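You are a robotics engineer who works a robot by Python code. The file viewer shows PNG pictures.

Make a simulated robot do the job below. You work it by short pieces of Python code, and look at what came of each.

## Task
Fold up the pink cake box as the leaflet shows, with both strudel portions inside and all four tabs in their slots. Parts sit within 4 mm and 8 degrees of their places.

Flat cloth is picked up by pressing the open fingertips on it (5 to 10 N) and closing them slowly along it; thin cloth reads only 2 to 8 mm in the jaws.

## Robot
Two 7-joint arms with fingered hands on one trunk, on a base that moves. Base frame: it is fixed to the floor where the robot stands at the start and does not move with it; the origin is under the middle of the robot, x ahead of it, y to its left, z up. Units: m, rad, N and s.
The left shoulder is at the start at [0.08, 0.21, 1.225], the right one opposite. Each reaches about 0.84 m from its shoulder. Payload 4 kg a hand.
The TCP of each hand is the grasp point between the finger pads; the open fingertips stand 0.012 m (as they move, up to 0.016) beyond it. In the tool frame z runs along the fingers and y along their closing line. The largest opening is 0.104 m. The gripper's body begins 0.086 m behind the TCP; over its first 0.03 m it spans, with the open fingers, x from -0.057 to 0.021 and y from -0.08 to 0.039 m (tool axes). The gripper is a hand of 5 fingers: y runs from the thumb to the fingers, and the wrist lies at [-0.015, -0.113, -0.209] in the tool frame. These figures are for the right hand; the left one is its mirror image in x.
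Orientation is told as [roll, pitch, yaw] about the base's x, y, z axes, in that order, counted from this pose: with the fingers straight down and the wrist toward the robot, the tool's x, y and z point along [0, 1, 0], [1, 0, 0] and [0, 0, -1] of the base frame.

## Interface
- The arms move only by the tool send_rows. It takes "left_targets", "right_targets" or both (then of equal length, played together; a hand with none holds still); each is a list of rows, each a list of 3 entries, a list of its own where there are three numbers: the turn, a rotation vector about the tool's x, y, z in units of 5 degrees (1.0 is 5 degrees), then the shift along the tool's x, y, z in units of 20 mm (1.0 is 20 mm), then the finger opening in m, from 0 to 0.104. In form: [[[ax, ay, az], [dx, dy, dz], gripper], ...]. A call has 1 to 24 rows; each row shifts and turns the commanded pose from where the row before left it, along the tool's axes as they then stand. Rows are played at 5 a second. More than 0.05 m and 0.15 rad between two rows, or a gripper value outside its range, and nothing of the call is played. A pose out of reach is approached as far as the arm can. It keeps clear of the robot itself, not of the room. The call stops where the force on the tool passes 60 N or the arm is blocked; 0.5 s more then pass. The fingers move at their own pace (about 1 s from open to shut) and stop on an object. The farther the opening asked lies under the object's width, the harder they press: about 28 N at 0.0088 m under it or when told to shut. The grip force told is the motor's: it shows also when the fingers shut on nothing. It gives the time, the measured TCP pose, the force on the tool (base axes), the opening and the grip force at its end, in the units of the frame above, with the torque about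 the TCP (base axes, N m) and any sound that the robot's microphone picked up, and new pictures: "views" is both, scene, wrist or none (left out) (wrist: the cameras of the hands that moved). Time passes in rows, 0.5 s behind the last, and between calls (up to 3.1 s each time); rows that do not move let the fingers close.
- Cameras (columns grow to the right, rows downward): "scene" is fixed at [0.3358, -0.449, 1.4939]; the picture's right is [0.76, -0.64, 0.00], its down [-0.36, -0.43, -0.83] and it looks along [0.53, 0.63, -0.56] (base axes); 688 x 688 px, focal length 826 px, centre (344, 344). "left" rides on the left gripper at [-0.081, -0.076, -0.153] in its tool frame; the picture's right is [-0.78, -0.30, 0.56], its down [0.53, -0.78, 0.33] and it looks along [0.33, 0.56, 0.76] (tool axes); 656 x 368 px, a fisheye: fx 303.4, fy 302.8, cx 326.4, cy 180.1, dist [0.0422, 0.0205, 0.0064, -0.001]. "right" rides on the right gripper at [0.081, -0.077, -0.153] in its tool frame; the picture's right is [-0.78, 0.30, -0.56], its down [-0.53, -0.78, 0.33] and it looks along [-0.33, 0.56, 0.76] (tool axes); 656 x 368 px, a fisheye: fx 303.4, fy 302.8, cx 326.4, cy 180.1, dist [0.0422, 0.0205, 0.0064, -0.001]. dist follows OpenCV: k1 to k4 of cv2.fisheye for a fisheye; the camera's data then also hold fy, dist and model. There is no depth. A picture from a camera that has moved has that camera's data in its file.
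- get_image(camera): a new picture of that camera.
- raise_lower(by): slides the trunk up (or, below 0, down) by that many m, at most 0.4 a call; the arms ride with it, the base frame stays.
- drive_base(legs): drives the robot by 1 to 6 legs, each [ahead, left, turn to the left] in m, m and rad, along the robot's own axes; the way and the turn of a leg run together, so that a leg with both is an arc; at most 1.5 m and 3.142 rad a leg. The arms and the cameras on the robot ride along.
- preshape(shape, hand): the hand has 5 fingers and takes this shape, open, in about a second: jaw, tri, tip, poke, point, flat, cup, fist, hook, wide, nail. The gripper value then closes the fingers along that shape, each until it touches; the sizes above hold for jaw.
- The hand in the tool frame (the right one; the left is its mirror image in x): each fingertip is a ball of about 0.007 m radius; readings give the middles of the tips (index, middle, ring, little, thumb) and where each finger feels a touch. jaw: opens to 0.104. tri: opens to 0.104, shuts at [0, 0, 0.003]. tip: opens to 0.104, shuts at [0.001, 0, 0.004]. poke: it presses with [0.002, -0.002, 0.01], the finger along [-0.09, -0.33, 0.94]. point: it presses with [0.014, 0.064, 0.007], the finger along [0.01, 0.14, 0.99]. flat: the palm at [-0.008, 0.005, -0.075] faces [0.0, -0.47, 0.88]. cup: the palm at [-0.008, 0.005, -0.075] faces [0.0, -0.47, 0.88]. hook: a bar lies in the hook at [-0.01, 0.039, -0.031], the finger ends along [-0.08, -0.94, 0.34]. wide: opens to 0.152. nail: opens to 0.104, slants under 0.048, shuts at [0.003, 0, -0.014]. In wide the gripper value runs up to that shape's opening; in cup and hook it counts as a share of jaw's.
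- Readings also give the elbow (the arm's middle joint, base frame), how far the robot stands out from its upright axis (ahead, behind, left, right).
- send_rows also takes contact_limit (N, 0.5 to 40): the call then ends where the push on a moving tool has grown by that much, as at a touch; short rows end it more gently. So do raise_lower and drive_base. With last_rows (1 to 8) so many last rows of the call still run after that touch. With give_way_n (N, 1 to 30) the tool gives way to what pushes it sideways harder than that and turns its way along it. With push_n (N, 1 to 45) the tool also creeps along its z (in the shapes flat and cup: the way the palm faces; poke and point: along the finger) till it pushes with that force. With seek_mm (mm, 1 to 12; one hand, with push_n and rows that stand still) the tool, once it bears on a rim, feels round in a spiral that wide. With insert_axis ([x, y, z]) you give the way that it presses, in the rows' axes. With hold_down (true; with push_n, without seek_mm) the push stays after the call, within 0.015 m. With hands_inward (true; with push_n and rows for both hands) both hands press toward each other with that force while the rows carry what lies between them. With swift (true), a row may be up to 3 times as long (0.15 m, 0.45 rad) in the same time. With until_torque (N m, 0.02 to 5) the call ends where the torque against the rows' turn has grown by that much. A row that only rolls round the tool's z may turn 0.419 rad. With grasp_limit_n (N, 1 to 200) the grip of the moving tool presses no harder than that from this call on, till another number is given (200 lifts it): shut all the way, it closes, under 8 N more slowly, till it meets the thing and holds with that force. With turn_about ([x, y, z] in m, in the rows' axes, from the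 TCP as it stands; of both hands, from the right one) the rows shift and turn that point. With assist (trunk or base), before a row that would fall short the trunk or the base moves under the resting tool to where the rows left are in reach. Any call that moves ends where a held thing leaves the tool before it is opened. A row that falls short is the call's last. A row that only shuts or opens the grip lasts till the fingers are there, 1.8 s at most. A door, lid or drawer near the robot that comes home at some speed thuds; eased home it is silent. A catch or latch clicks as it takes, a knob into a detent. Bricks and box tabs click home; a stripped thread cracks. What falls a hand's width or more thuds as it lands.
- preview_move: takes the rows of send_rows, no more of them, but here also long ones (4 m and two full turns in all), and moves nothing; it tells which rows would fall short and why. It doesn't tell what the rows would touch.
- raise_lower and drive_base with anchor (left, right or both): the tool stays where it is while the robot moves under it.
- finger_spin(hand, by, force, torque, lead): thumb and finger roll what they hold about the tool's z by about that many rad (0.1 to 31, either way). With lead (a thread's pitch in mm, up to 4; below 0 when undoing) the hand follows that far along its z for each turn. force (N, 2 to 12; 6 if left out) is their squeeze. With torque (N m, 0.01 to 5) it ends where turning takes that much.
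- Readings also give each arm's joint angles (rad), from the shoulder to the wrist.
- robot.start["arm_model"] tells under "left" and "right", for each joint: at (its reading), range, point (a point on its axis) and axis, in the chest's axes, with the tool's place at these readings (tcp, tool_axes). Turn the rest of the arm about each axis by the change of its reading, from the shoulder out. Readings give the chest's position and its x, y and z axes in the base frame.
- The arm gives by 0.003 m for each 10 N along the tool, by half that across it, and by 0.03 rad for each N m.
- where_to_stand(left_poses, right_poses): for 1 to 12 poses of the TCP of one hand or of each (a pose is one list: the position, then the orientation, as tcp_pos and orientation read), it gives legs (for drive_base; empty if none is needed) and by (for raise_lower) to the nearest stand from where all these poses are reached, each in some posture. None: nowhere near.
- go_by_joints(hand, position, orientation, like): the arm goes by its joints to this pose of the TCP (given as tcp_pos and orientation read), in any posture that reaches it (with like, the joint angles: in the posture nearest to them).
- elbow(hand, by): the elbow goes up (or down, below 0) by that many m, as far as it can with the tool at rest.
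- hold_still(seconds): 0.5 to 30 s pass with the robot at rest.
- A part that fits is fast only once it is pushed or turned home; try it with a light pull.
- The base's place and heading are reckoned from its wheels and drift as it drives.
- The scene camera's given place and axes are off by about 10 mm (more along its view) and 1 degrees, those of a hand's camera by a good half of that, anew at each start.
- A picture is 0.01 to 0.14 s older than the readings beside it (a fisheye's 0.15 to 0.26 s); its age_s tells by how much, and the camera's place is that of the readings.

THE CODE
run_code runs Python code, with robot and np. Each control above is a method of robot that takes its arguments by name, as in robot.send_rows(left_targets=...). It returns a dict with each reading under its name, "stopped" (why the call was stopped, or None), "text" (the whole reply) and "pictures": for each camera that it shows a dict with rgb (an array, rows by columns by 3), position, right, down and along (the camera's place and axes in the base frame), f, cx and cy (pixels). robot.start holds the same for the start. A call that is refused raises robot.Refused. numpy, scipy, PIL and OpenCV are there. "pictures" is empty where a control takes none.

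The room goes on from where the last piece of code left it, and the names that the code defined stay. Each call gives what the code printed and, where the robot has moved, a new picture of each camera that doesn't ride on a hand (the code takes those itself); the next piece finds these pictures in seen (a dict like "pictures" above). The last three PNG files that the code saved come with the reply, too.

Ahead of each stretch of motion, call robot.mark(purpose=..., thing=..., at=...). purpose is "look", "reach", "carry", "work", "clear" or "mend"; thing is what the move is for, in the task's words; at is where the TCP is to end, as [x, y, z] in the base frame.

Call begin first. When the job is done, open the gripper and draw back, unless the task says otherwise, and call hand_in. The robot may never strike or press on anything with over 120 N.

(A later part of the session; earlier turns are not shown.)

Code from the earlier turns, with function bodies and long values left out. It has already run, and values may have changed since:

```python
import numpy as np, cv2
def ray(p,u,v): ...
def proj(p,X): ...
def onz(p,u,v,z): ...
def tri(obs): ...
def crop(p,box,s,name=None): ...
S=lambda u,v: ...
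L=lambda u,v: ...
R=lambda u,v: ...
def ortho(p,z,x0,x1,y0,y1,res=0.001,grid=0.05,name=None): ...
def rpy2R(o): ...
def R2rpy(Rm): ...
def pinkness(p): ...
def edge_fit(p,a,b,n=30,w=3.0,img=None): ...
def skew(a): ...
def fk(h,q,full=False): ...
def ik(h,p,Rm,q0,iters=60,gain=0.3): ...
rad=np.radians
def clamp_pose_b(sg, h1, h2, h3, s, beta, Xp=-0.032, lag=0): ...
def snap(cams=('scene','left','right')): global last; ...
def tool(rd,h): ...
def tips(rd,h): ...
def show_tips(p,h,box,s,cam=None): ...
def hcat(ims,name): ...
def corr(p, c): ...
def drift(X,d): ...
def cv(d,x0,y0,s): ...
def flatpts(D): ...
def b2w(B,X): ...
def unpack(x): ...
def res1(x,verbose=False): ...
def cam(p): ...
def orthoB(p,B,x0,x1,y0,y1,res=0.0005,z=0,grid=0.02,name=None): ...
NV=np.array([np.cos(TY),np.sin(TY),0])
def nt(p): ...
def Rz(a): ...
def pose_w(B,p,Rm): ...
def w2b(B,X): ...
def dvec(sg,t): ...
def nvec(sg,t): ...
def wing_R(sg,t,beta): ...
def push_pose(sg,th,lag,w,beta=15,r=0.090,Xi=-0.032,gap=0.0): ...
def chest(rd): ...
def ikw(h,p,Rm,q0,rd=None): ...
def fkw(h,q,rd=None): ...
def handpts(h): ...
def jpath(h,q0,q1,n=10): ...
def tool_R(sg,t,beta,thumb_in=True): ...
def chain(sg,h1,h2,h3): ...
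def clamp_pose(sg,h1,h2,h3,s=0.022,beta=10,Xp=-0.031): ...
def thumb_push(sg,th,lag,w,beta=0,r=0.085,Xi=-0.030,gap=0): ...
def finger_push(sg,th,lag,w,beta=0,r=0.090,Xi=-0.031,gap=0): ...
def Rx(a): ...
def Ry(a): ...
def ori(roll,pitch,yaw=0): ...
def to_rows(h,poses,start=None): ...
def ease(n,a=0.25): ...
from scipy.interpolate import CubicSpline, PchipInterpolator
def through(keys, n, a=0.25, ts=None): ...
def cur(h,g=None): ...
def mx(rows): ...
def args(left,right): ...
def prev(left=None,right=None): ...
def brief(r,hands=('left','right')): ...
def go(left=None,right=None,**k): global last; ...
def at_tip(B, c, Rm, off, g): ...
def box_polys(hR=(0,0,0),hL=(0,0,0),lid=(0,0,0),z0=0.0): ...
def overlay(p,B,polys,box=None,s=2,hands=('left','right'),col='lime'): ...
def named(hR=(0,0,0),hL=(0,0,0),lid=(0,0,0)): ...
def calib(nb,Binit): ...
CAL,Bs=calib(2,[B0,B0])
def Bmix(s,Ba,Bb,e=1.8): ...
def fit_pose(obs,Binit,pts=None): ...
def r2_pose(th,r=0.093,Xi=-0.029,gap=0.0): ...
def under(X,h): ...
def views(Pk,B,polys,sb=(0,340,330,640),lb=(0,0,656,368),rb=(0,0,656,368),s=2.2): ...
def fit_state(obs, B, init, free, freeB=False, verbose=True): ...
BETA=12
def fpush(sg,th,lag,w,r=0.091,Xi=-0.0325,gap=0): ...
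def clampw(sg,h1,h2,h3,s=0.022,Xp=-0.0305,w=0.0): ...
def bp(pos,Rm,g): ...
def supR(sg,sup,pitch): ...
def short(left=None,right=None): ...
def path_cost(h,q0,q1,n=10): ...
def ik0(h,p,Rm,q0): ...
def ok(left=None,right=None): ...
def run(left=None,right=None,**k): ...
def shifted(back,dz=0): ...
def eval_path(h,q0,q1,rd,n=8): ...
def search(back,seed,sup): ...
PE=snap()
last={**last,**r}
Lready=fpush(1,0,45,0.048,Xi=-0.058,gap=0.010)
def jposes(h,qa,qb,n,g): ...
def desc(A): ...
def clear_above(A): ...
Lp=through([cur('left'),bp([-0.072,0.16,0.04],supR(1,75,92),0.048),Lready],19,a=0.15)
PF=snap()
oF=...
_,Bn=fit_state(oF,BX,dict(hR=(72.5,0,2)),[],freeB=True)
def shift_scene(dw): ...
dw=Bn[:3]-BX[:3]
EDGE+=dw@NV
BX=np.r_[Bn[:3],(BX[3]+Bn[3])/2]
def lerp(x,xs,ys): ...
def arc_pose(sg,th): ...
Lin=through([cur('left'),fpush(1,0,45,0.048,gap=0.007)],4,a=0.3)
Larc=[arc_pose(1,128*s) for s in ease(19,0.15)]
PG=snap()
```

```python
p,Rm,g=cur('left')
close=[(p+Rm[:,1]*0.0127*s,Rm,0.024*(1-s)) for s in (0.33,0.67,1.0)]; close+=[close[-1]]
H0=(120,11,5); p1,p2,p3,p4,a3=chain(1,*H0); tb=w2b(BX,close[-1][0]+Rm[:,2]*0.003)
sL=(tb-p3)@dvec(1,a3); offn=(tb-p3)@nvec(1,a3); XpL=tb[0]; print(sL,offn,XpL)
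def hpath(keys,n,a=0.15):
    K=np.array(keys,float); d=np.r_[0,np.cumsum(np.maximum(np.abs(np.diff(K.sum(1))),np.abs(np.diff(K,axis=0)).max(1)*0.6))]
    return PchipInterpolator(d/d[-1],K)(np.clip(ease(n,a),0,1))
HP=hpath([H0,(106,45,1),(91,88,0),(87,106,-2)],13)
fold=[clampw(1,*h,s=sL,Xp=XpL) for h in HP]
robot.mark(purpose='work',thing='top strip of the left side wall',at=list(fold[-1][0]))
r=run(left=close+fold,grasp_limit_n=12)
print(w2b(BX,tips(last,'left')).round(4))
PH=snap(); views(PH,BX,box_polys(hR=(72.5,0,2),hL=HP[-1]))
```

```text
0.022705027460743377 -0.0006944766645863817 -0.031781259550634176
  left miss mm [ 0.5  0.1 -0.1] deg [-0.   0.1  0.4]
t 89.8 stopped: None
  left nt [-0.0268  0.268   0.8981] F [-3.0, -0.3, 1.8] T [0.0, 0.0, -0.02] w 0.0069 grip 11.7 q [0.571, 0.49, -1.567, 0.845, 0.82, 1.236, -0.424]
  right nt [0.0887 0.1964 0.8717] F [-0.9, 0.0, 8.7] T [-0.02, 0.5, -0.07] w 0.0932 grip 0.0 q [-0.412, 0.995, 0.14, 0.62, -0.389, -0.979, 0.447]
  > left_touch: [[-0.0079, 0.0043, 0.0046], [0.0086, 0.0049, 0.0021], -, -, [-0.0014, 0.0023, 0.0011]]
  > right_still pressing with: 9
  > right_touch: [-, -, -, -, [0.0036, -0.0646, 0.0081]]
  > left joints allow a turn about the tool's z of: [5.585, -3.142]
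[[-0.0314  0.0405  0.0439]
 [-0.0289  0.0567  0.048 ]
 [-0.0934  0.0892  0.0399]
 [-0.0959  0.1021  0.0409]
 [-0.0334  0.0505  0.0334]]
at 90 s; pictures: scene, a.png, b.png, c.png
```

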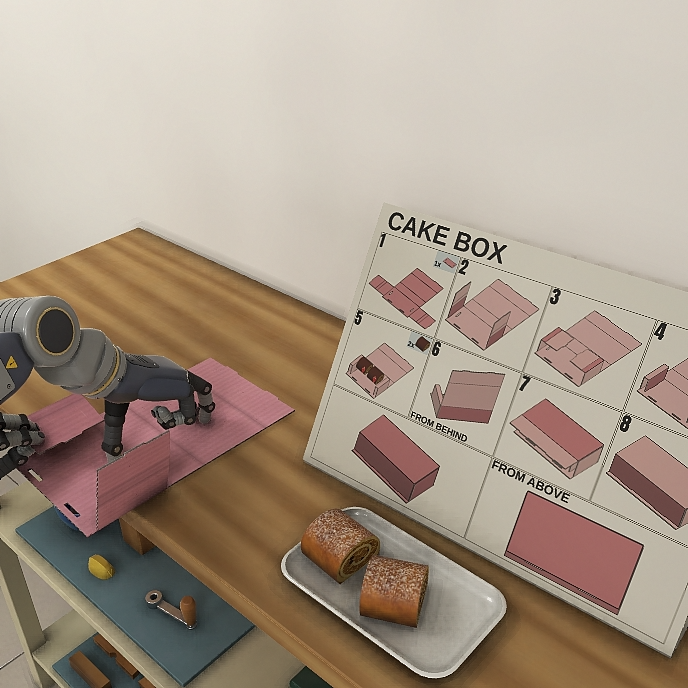

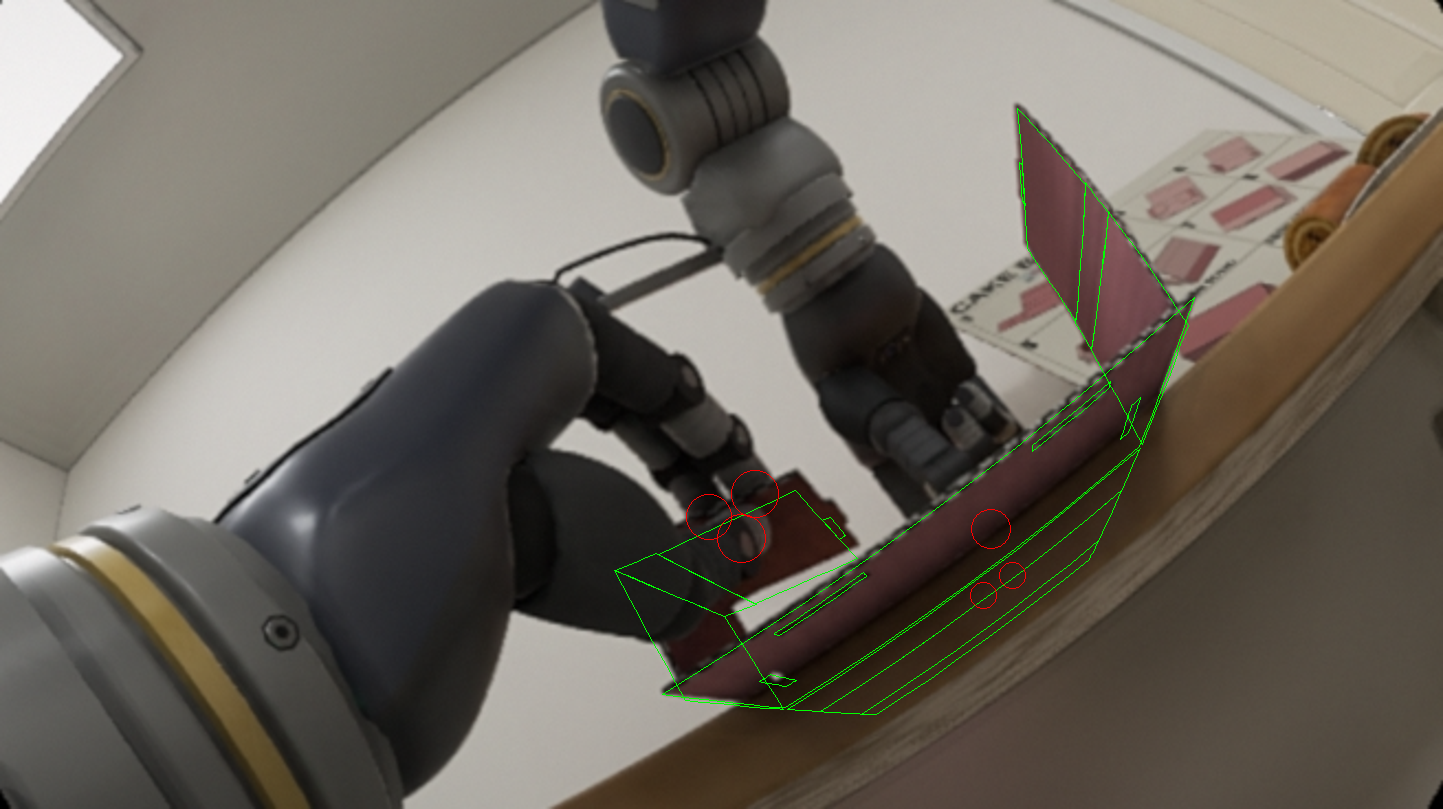

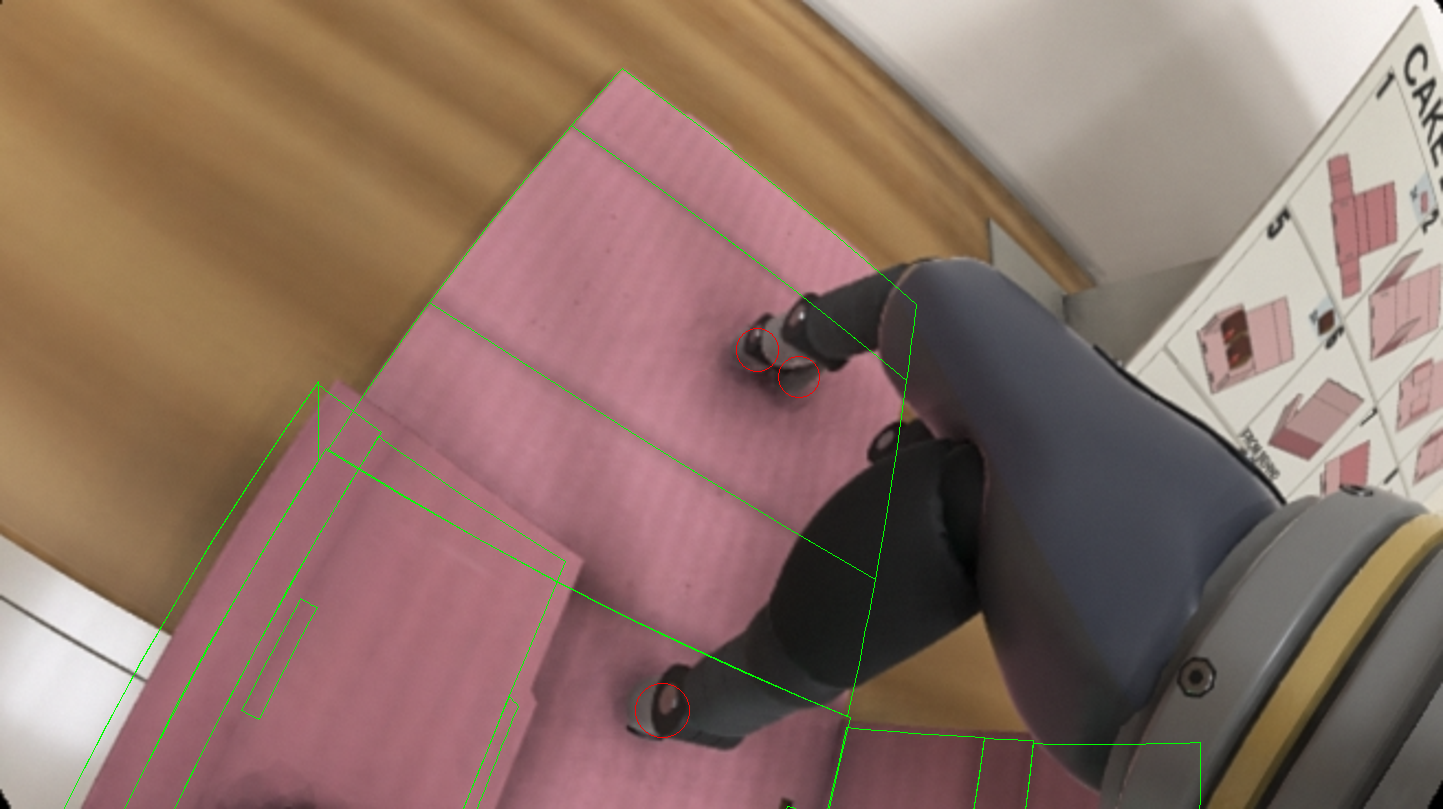

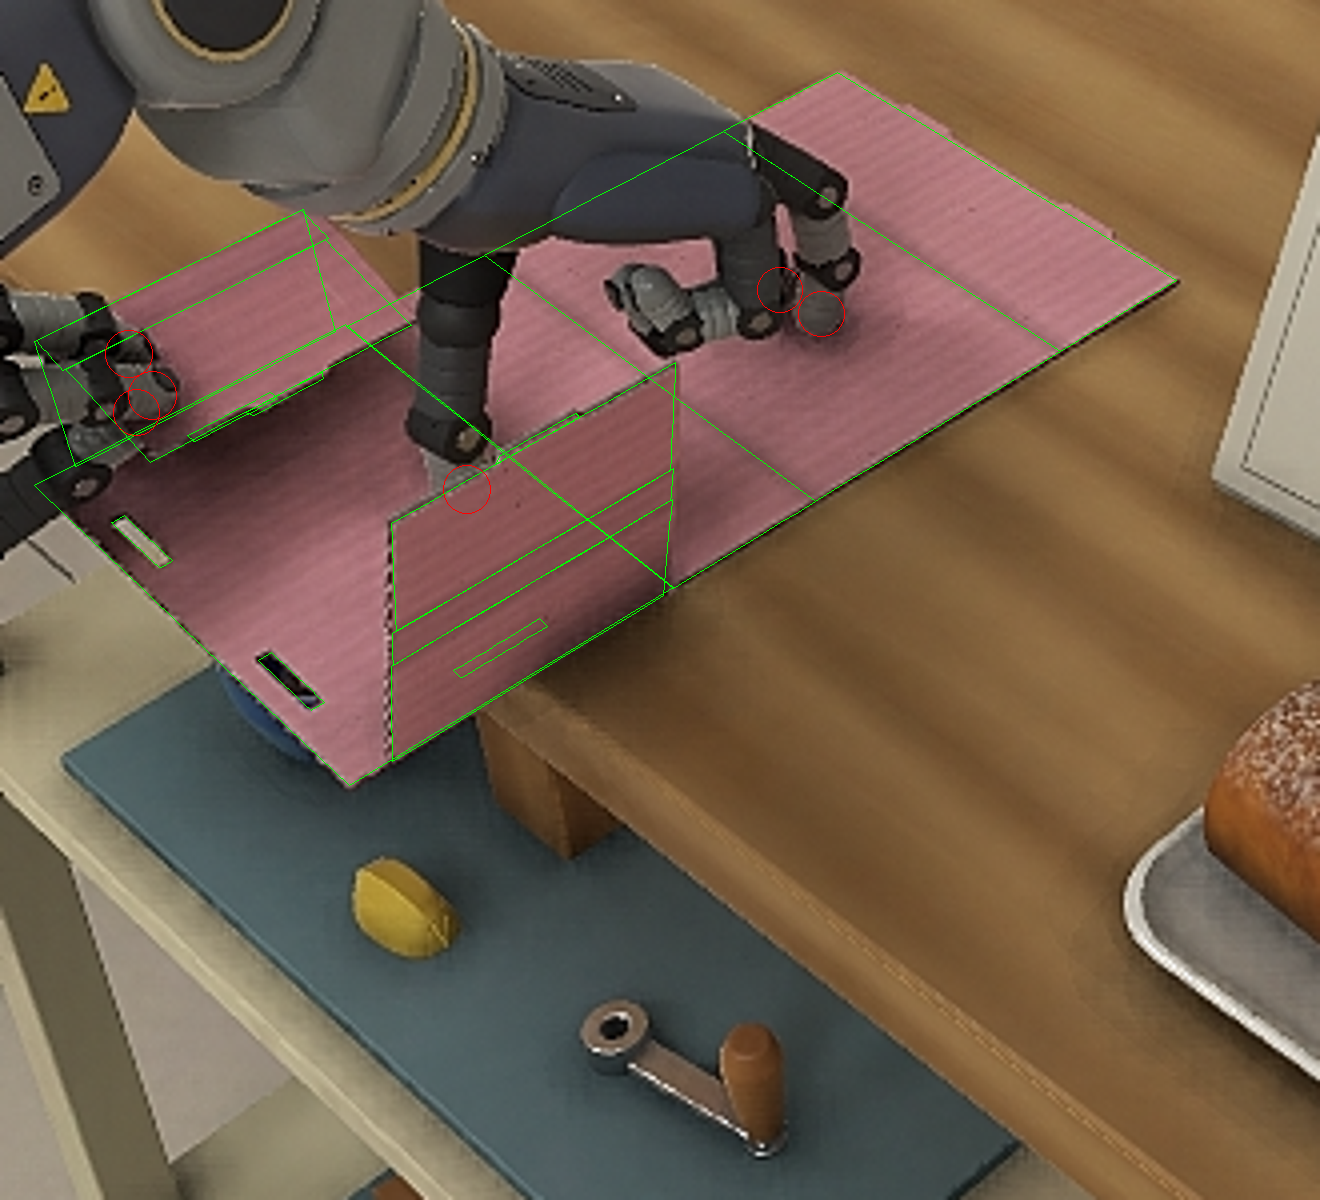

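```python
hcat([crop(PH['right'],(20,160,290,368),3.5),crop(PH['left'],(280,190,410,330),5)],'a.png')
crop(PH['scene'],(0,385,120,480),10,'b.png')
```

```text
at 90 s; pictures: a.png, b.png
```

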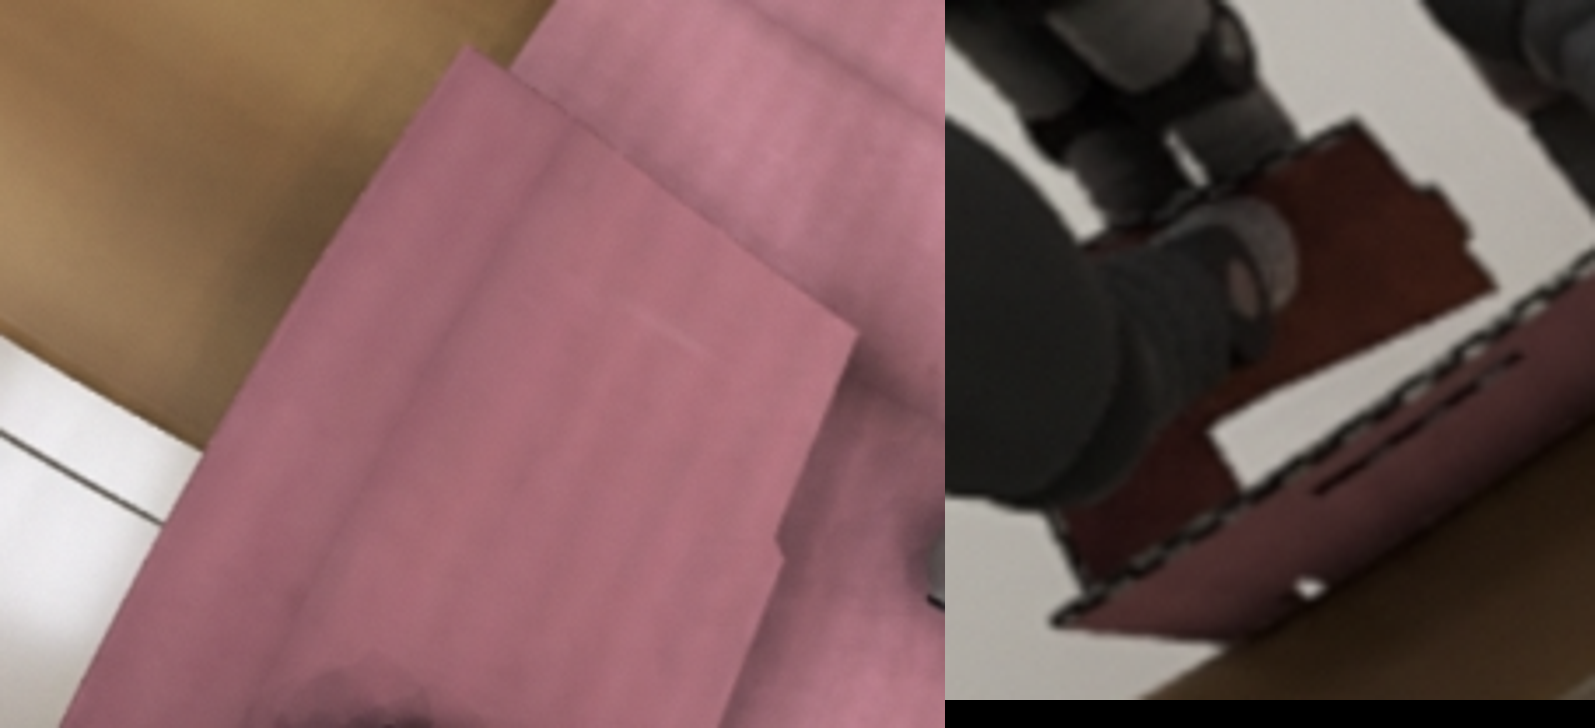

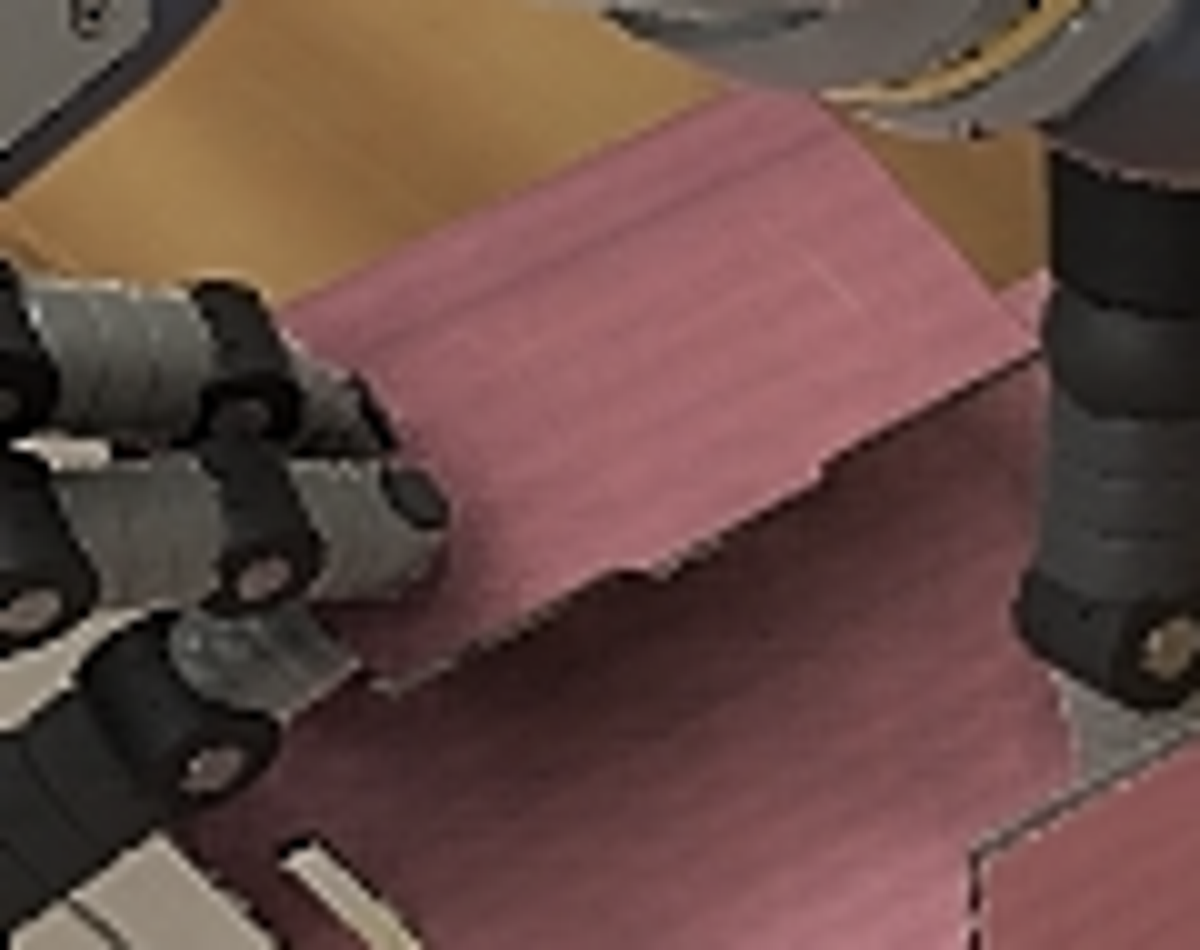

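```python
oH=[(PH['right'],{**cv(dict(w1bL=(470,45),w2bL=(581,124),w3bL=(859,330)),20,160,3.5),**cv(dict(l3L=(622,68),l1L=(430,303)),0,0,2.2)}),
    (PH['left'],cv(dict(w3fL=(1355-945,121),w3bL=(1497-945,288),w1bL=(1207-945,430),lipL=(1051-945,623),w0fL=(1092-945,596),sL=(1309-945,588)),280,190,5)),
    (PH['scene'],cv(dict(w2bL=(838,128),w3fL=(386,692),tabL=(738,526)),0,385,10))]
stH,_=fit_state(oH,BX,dict(hL=(90,95,5)),['hL'])
def grip_offset(h,sg,H):
    p1,p2,p3,p4,a3=chain(sg,*H); p,Rm=tool(last,h); tb=w2b(BX,p+Rm[:,2]*0.003); y=Rz(-BX[3])@Rm[:,1]
    ah=np.arctan2(sg*y[1],-y[2])%(2*np.pi)
    return (tb-p3)@dvec(sg,a3),(tb-p3)@nvec(sg,a3),np.degrees(ah-a3),tb[0]
print(grip_offset('left',1,stH['hL']))
```

```text
{'hL': [91.1, 83.1, 19.7]} sd [0.4 2.7 3.2] rms 1.64 B [0.0055 0.2156 0.8614] -2.08
(np.float64(0.02040589486411136), np.float64(0.004307070579981302), np.float64(-2.8965728309828656), np.float64(-0.031255035440860966))
at 90 s; pictures: none, as the robot has not moved
```

```python
def clamp2(sg,H,go_,w=0.0):
    s,offn,da,Xp=go_; p1,p2,p3,p4,a3=chain(sg,*H); Rm=tool_R(sg,a3+rad(da),BETA)
    return (*pose_w(BX,p3+s*dvec(sg,a3)+offn*nvec(sg,a3)+[Xp,0,0]-Rm[:,2]*0.003,Rm),w)
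GO=(0.0204,0.0041,-2.0,-0.0318)
HP1=hpath([stH['hL'],(86,104,1)],3,a=0.3)
r=run(left=[clamp2(1,h,GO) for h in HP1])
PI=snap(); 
HP2=hpath([(86,104,1),(89,88,30),(92,76,66)],8,a=0.25)
r=run(left=[clamp2(1,h,GO) for h in HP2])
print(w2b(BX,tips(last,'left')).round(4))
PJ=snap(); views(PJ,BX,box_polys(hR=(72.5,0,2),hL=HP2[-1]))
o=overlay(PI['right'],BX,box_polys(hR=(72.5,0,2),hL=HP1[-1]),(20,140,300,368),2.5); o2=overlay(PJ['right'],BX,box_polys(hR=(72.5,0,2),hL=HP2[-1]),(20,140,300,368),2.5); hcat([o,o2],'b.png')
```

```text
left miss mm [ 0.3  1.  -0.2] deg [ 0.2 -0.2 -0.1]
t 93.5 stopped: None
  left nt [-0.0268  0.2726  0.895 ] F [0.3, -0.1, 1.9] T [0.08, -0.01, 0.01] w 0.0081 grip 12.5 q [0.545, 0.49, -1.552, 0.803, 0.827, 1.278, -0.379]
  right nt [0.0887 0.1964 0.8717] F [-0.9, 0.4, 7.9] T [0.02, 0.51, -0.02] w 0.093 grip 0.1 q [-0.412, 0.993, 0.14, 0.623, -0.389, -0.981, 0.447]
  > left_touch: [[-0.0083, 0.0036, 0.004], [0.0093, 0.0051, 0.0025], -, -, [-0.0028, 0.0023, -0.0006]]
  > right_still pressing with: 9
  > right_touch: [-, -, -, -, [0.0039, -0.0642, 0.008]]
  > left joints allow a turn about the tool's z of: [5.585, -2.967]
  left miss mm [-2.   0.3 -0.9] deg [ 0.1 -0.1 -0.1]
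t 95.9 stopped: None
  left nt [-0.029   0.2779  0.8892] F [0.6, -0.9, -0.3] T [-0.02, 0.0, -0.02] w 0.0063 grip 11.9 q [0.948, 0.646, -1.852, 1.18, 0.597, 0.726, -0.817]
  right nt [0.0888 0.1964 0.8717] F [-0.5, -0.1, 8.9] T [-0.01, 0.54, -0.01] w 0.0934 grip 0.0 q [-0.412, 0.993, 0.14, 0.625, -0.387, -0.983, 0.445]
  > left_touch: [[-0.01, 0.007, 0.0045], [0.0067, 0.0009, 0.0013], -, -, [-0.0021, 0.0009, 0.0002]]
  > right_still pressing with: 9
  > right_touch: [-, [-0.0127, 0.0611, 0.0118], -, -, [0.0041, -0.0646, 0.0083]]
  > left joints allow a turn about the tool's z of: [4.712, -3.84]
[[-0.0349  0.0465  0.0273]
 [-0.033   0.0614  0.0375]
 [-0.0957  0.0881  0.0553]
 [-0.0981  0.0972  0.0645]
 [-0.037   0.0611  0.0224]]
at 96 s; pictures: scene, a.png, c.png, b.png
```

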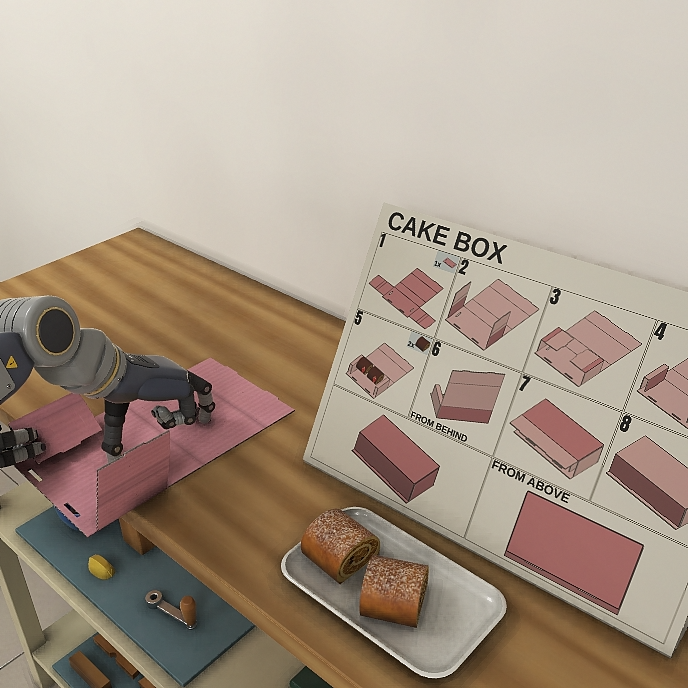

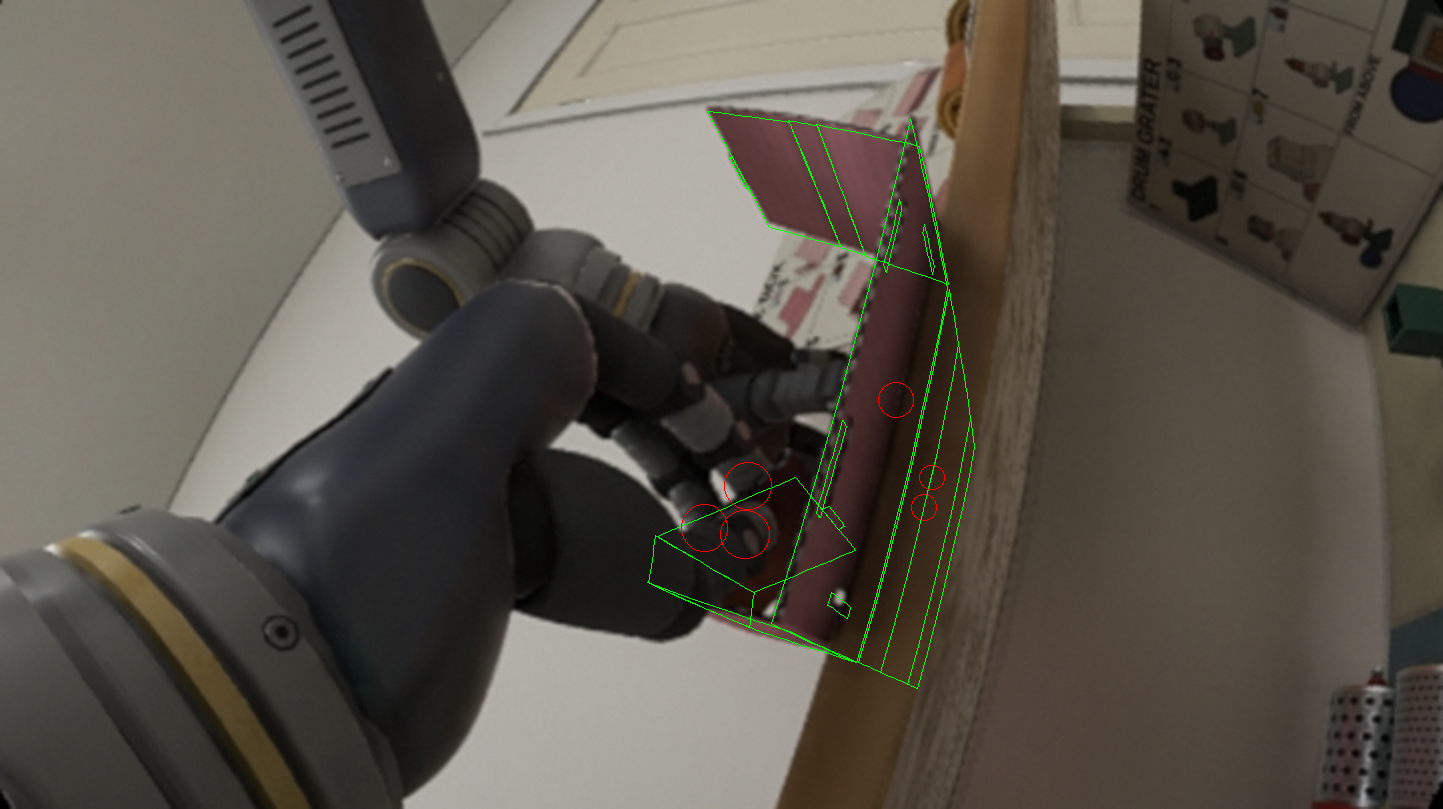

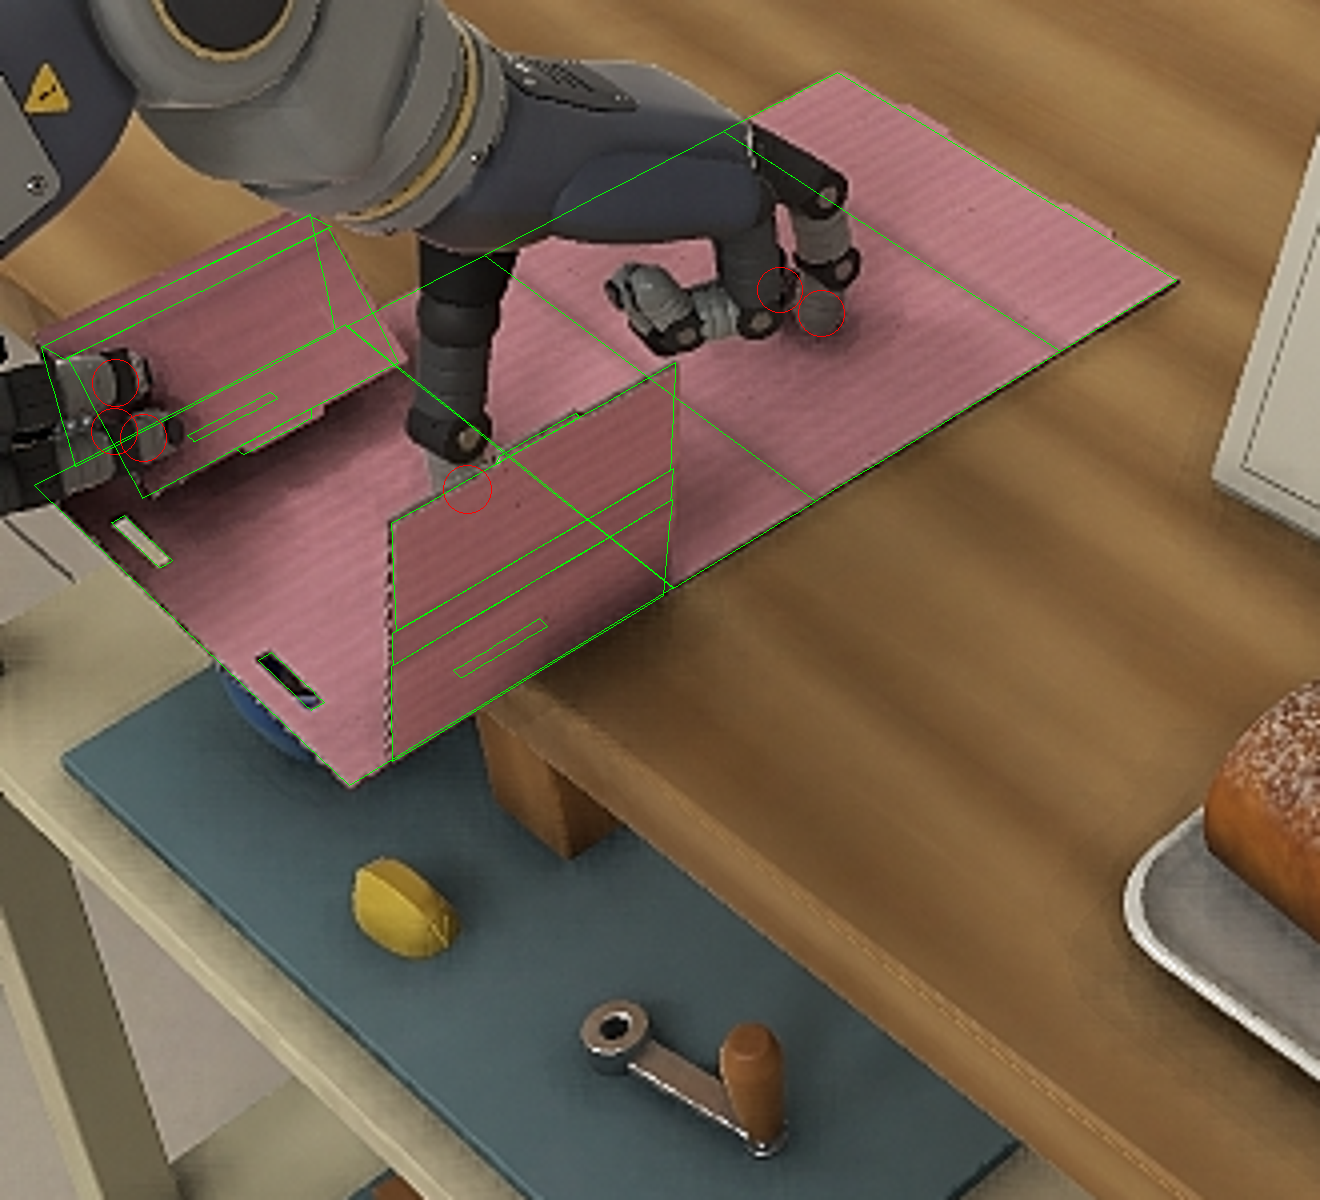

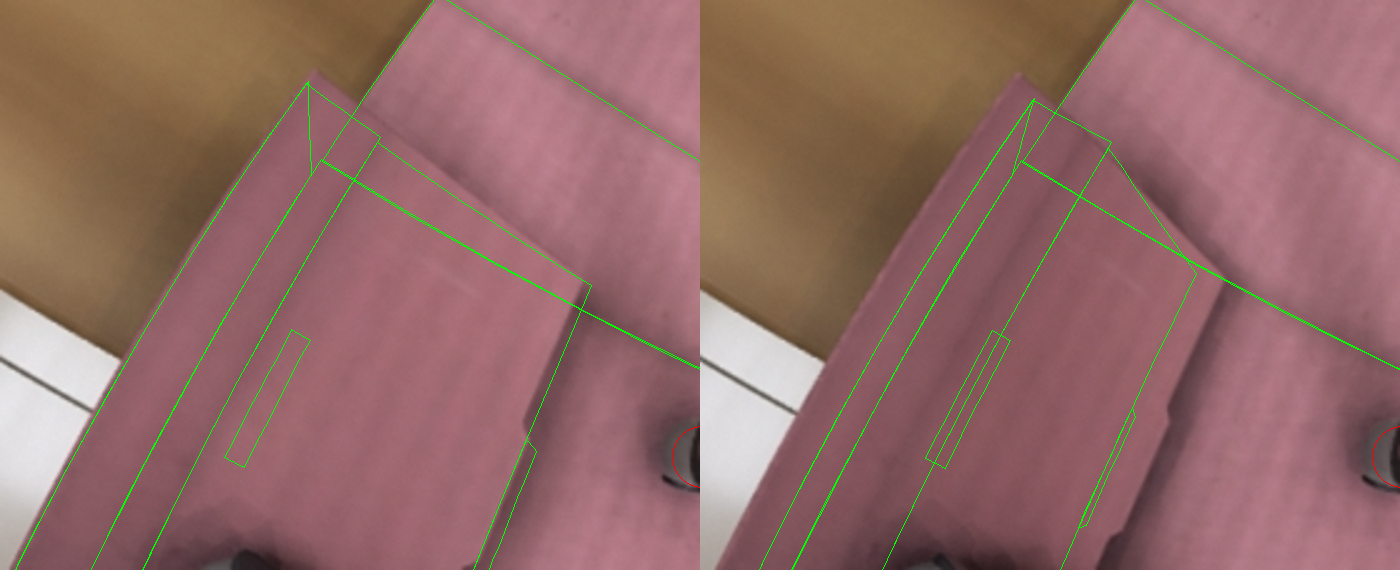

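```python
hcat([crop(PI['scene'],(0,385,120,480),6),crop(PJ['scene'],(0,385,120,480),6)],'b.png')
hcat([crop(PI['left'],(280,190,410,330),5),crop(PJ['left'],(280,190,410,330),5)],'a.png')
hcat([crop(PI['right'],(60,150,260,368),3.5),crop(PJ['right'],(60,150,260,368),3.5)],'c.png')
```

```text
at 96 s; pictures: b.png, a.png, c.png
```

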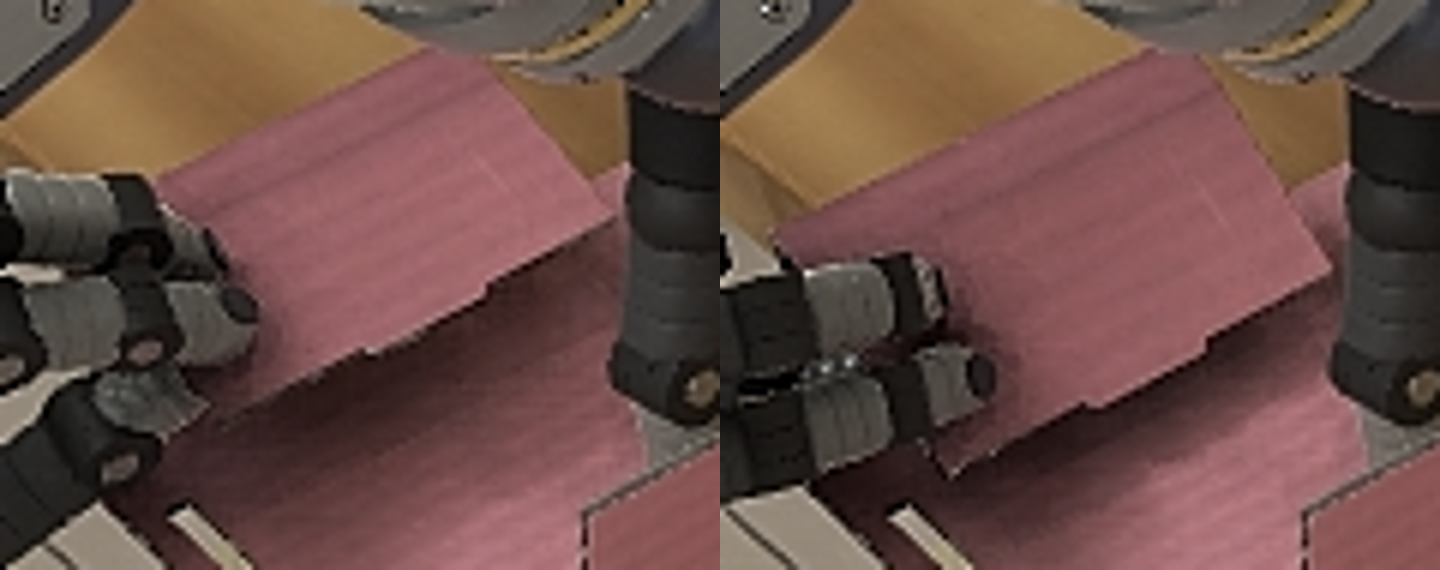

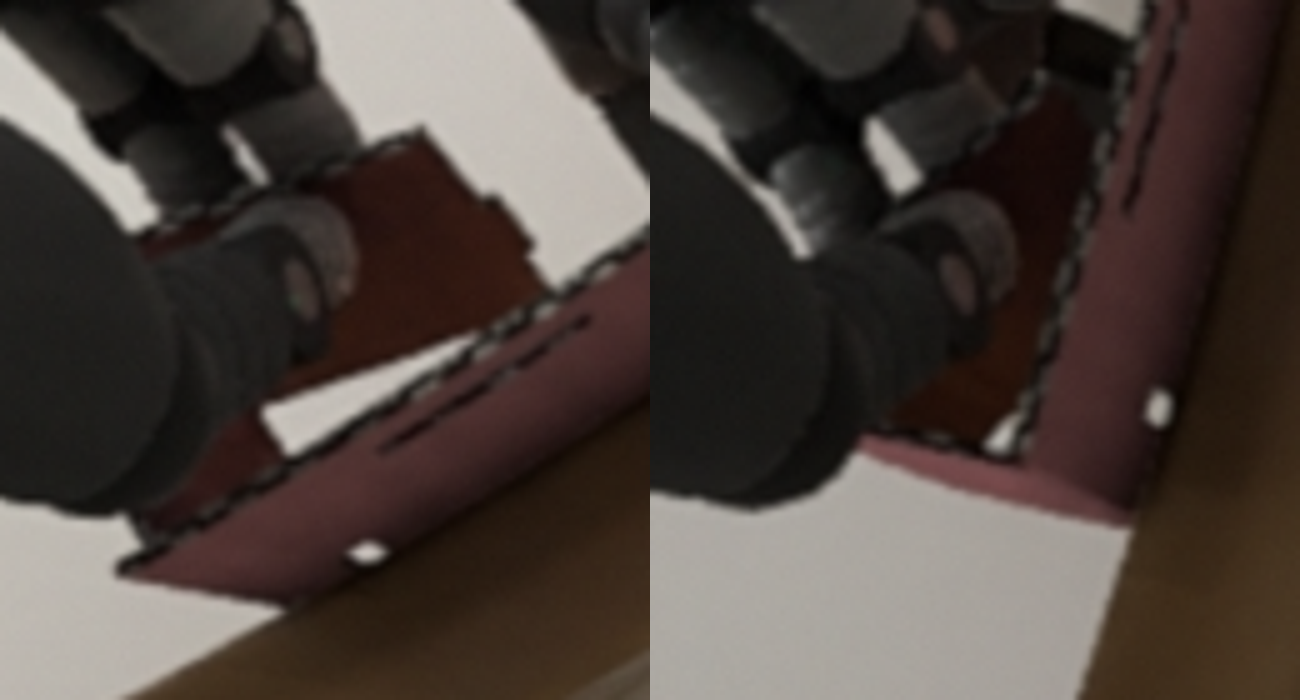

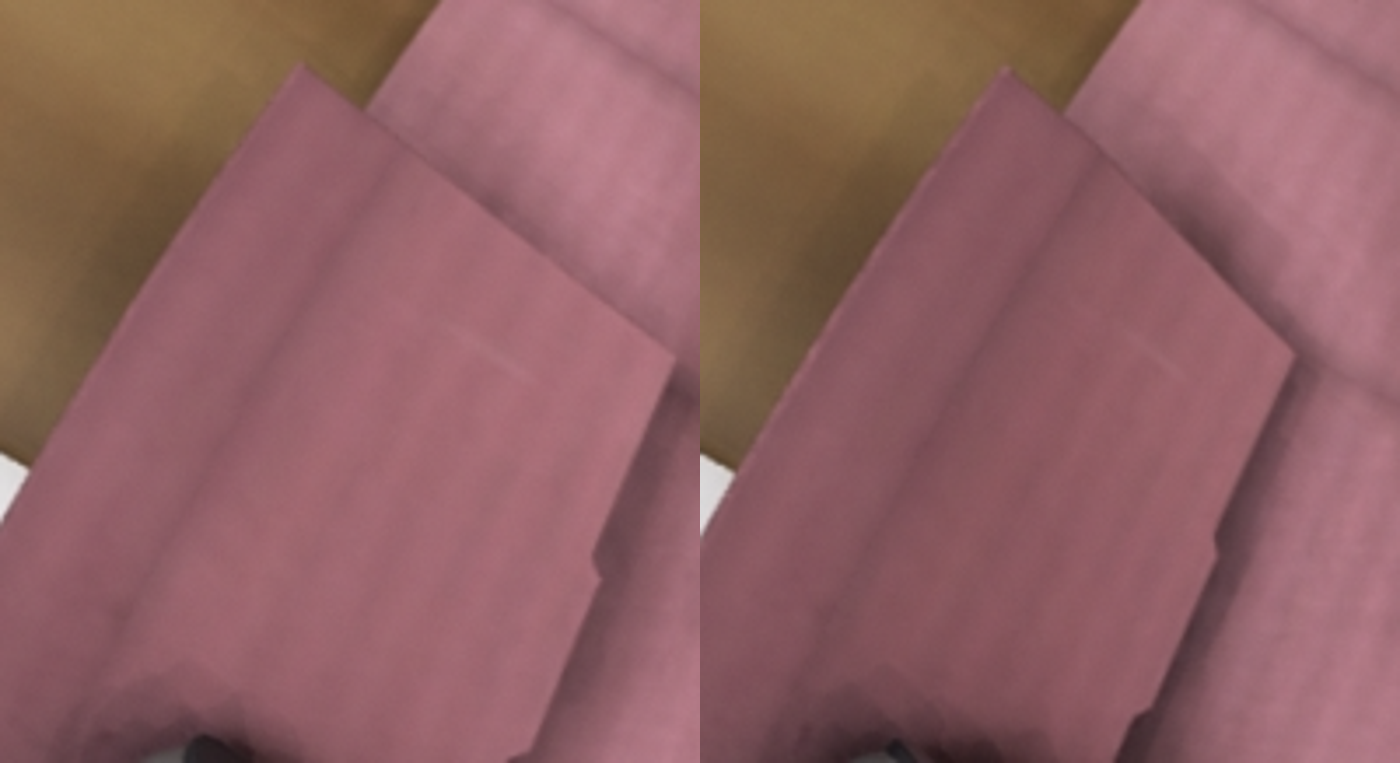

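```python
obsJ=[(PJ['scene'],cv(dict(w1fL=(55,236), w2bL=(495,88), w3bL=(610,268), w3fL=(231,476), tabL=(432,380)),0,385,6)),
      (PJ['right'],cv(dict(w1bL=(308,66), w2bL=(403,152), w3bL=(596,355)),60,150,3.5)),
      (PJ['left'],cv(dict(w3fL=(392,72)),280,190,5))]
stJ,_=fit_state(obsJ,BX,dict(hR=(72.5,0,2),hL=(87,80,50)),['hL'])
PK=snap()
views(PK,BX,box_polys(**stJ))
print(grip_offset('left',1,stJ['hL']))
print(last['text'])
```

```text
{'hL': [87.4, 105.6, 23.4]} sd [0.6 2.9 3.2] rms 0.83 B [0.0055 0.2156 0.8614] -2.08
(np.float64(0.017663690988303227), np.float64(0.003935649660997441), np.float64(15.624752551848559), np.float64(-0.033768503380366265))
clock: 95.9
left_tcp_pos: [0.532, 0.3485, 0.8892]
left_orientation: [1.363, -0.662, -1.483]
left_wrist_force: [0.6, -0.9, -0.3]
left_torque: [-0.02, 0.0, -0.02]
left_width: 0.0063
left_gripper_force: 11.9
left_shape: tri
left_fingertips: [[-0.0087, 0.0112, 0.0037], [0.0085, 0.0057, 0.002], [0.0252, -0.0043, -0.0657], [0.0373, -0.0058, -0.0707], [-0.0042, -0.0034, 0.0006]]
left_touch: [[-0.01, 0.007, 0.0045], [0.0067, 0.0009, 0.0013], -, -, [-0.0021, 0.0009, 0.0002]]
left_joint angles: [0.948, 0.646, -1.852, 1.18, 0.597, 0.726, -0.817]
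left_elbow: [0.0817, 0.5873, 0.9924]
right_tcp_pos: [0.6592, 0.2827, 0.8717]
right_orientation: [0.003, -0.034, 0.089]
right_wrist_force: [-0.5, -0.1, 8.9]
right_still pressing with: 9
right_torque: [-0.01, 0.54, -0.01]
right_width: 0.0934
right_gripper_force: 0.0
right_shape: tri
right_fingertips: [[0.0082, 0.0574, 0.0042], [-0.01, 0.059, 0.0044], [-0.025, -0.0068, -0.0555], [-0.0351, -0.0076, -0.061], [0.0003, -0.0581, 0.0014]]
right_touch: [-, [-0.0127, 0.0611, 0.0118], -, -, [0.0041, -0.0646, 0.0083]]
right_joint angles: [-0.412, 0.993, 0.14, 0.625, -0.387, -0.983, 0.445]
right_elbow: [0.2677, 0.1262, 1.0463]
left joints allow a turn about the tool's z of: [4.712, -3.84]
trunk travel left (down, up): [-0.601, 0.239]
robot x, y, heading: [-0.0428, 0.1981, 0.124]
stands out: [0.78, 0.27, 0.448, 0.294]
chest position: [-0.041, 0.2022, 1.225]
chest axes: [[0.9922, 0.1244, -0.0017], [-0.1244, 0.9922, -0.0008], [0.0016, 0.001, 1.0]]
at 99 s; pictures: a.png, b.png, c.png
```

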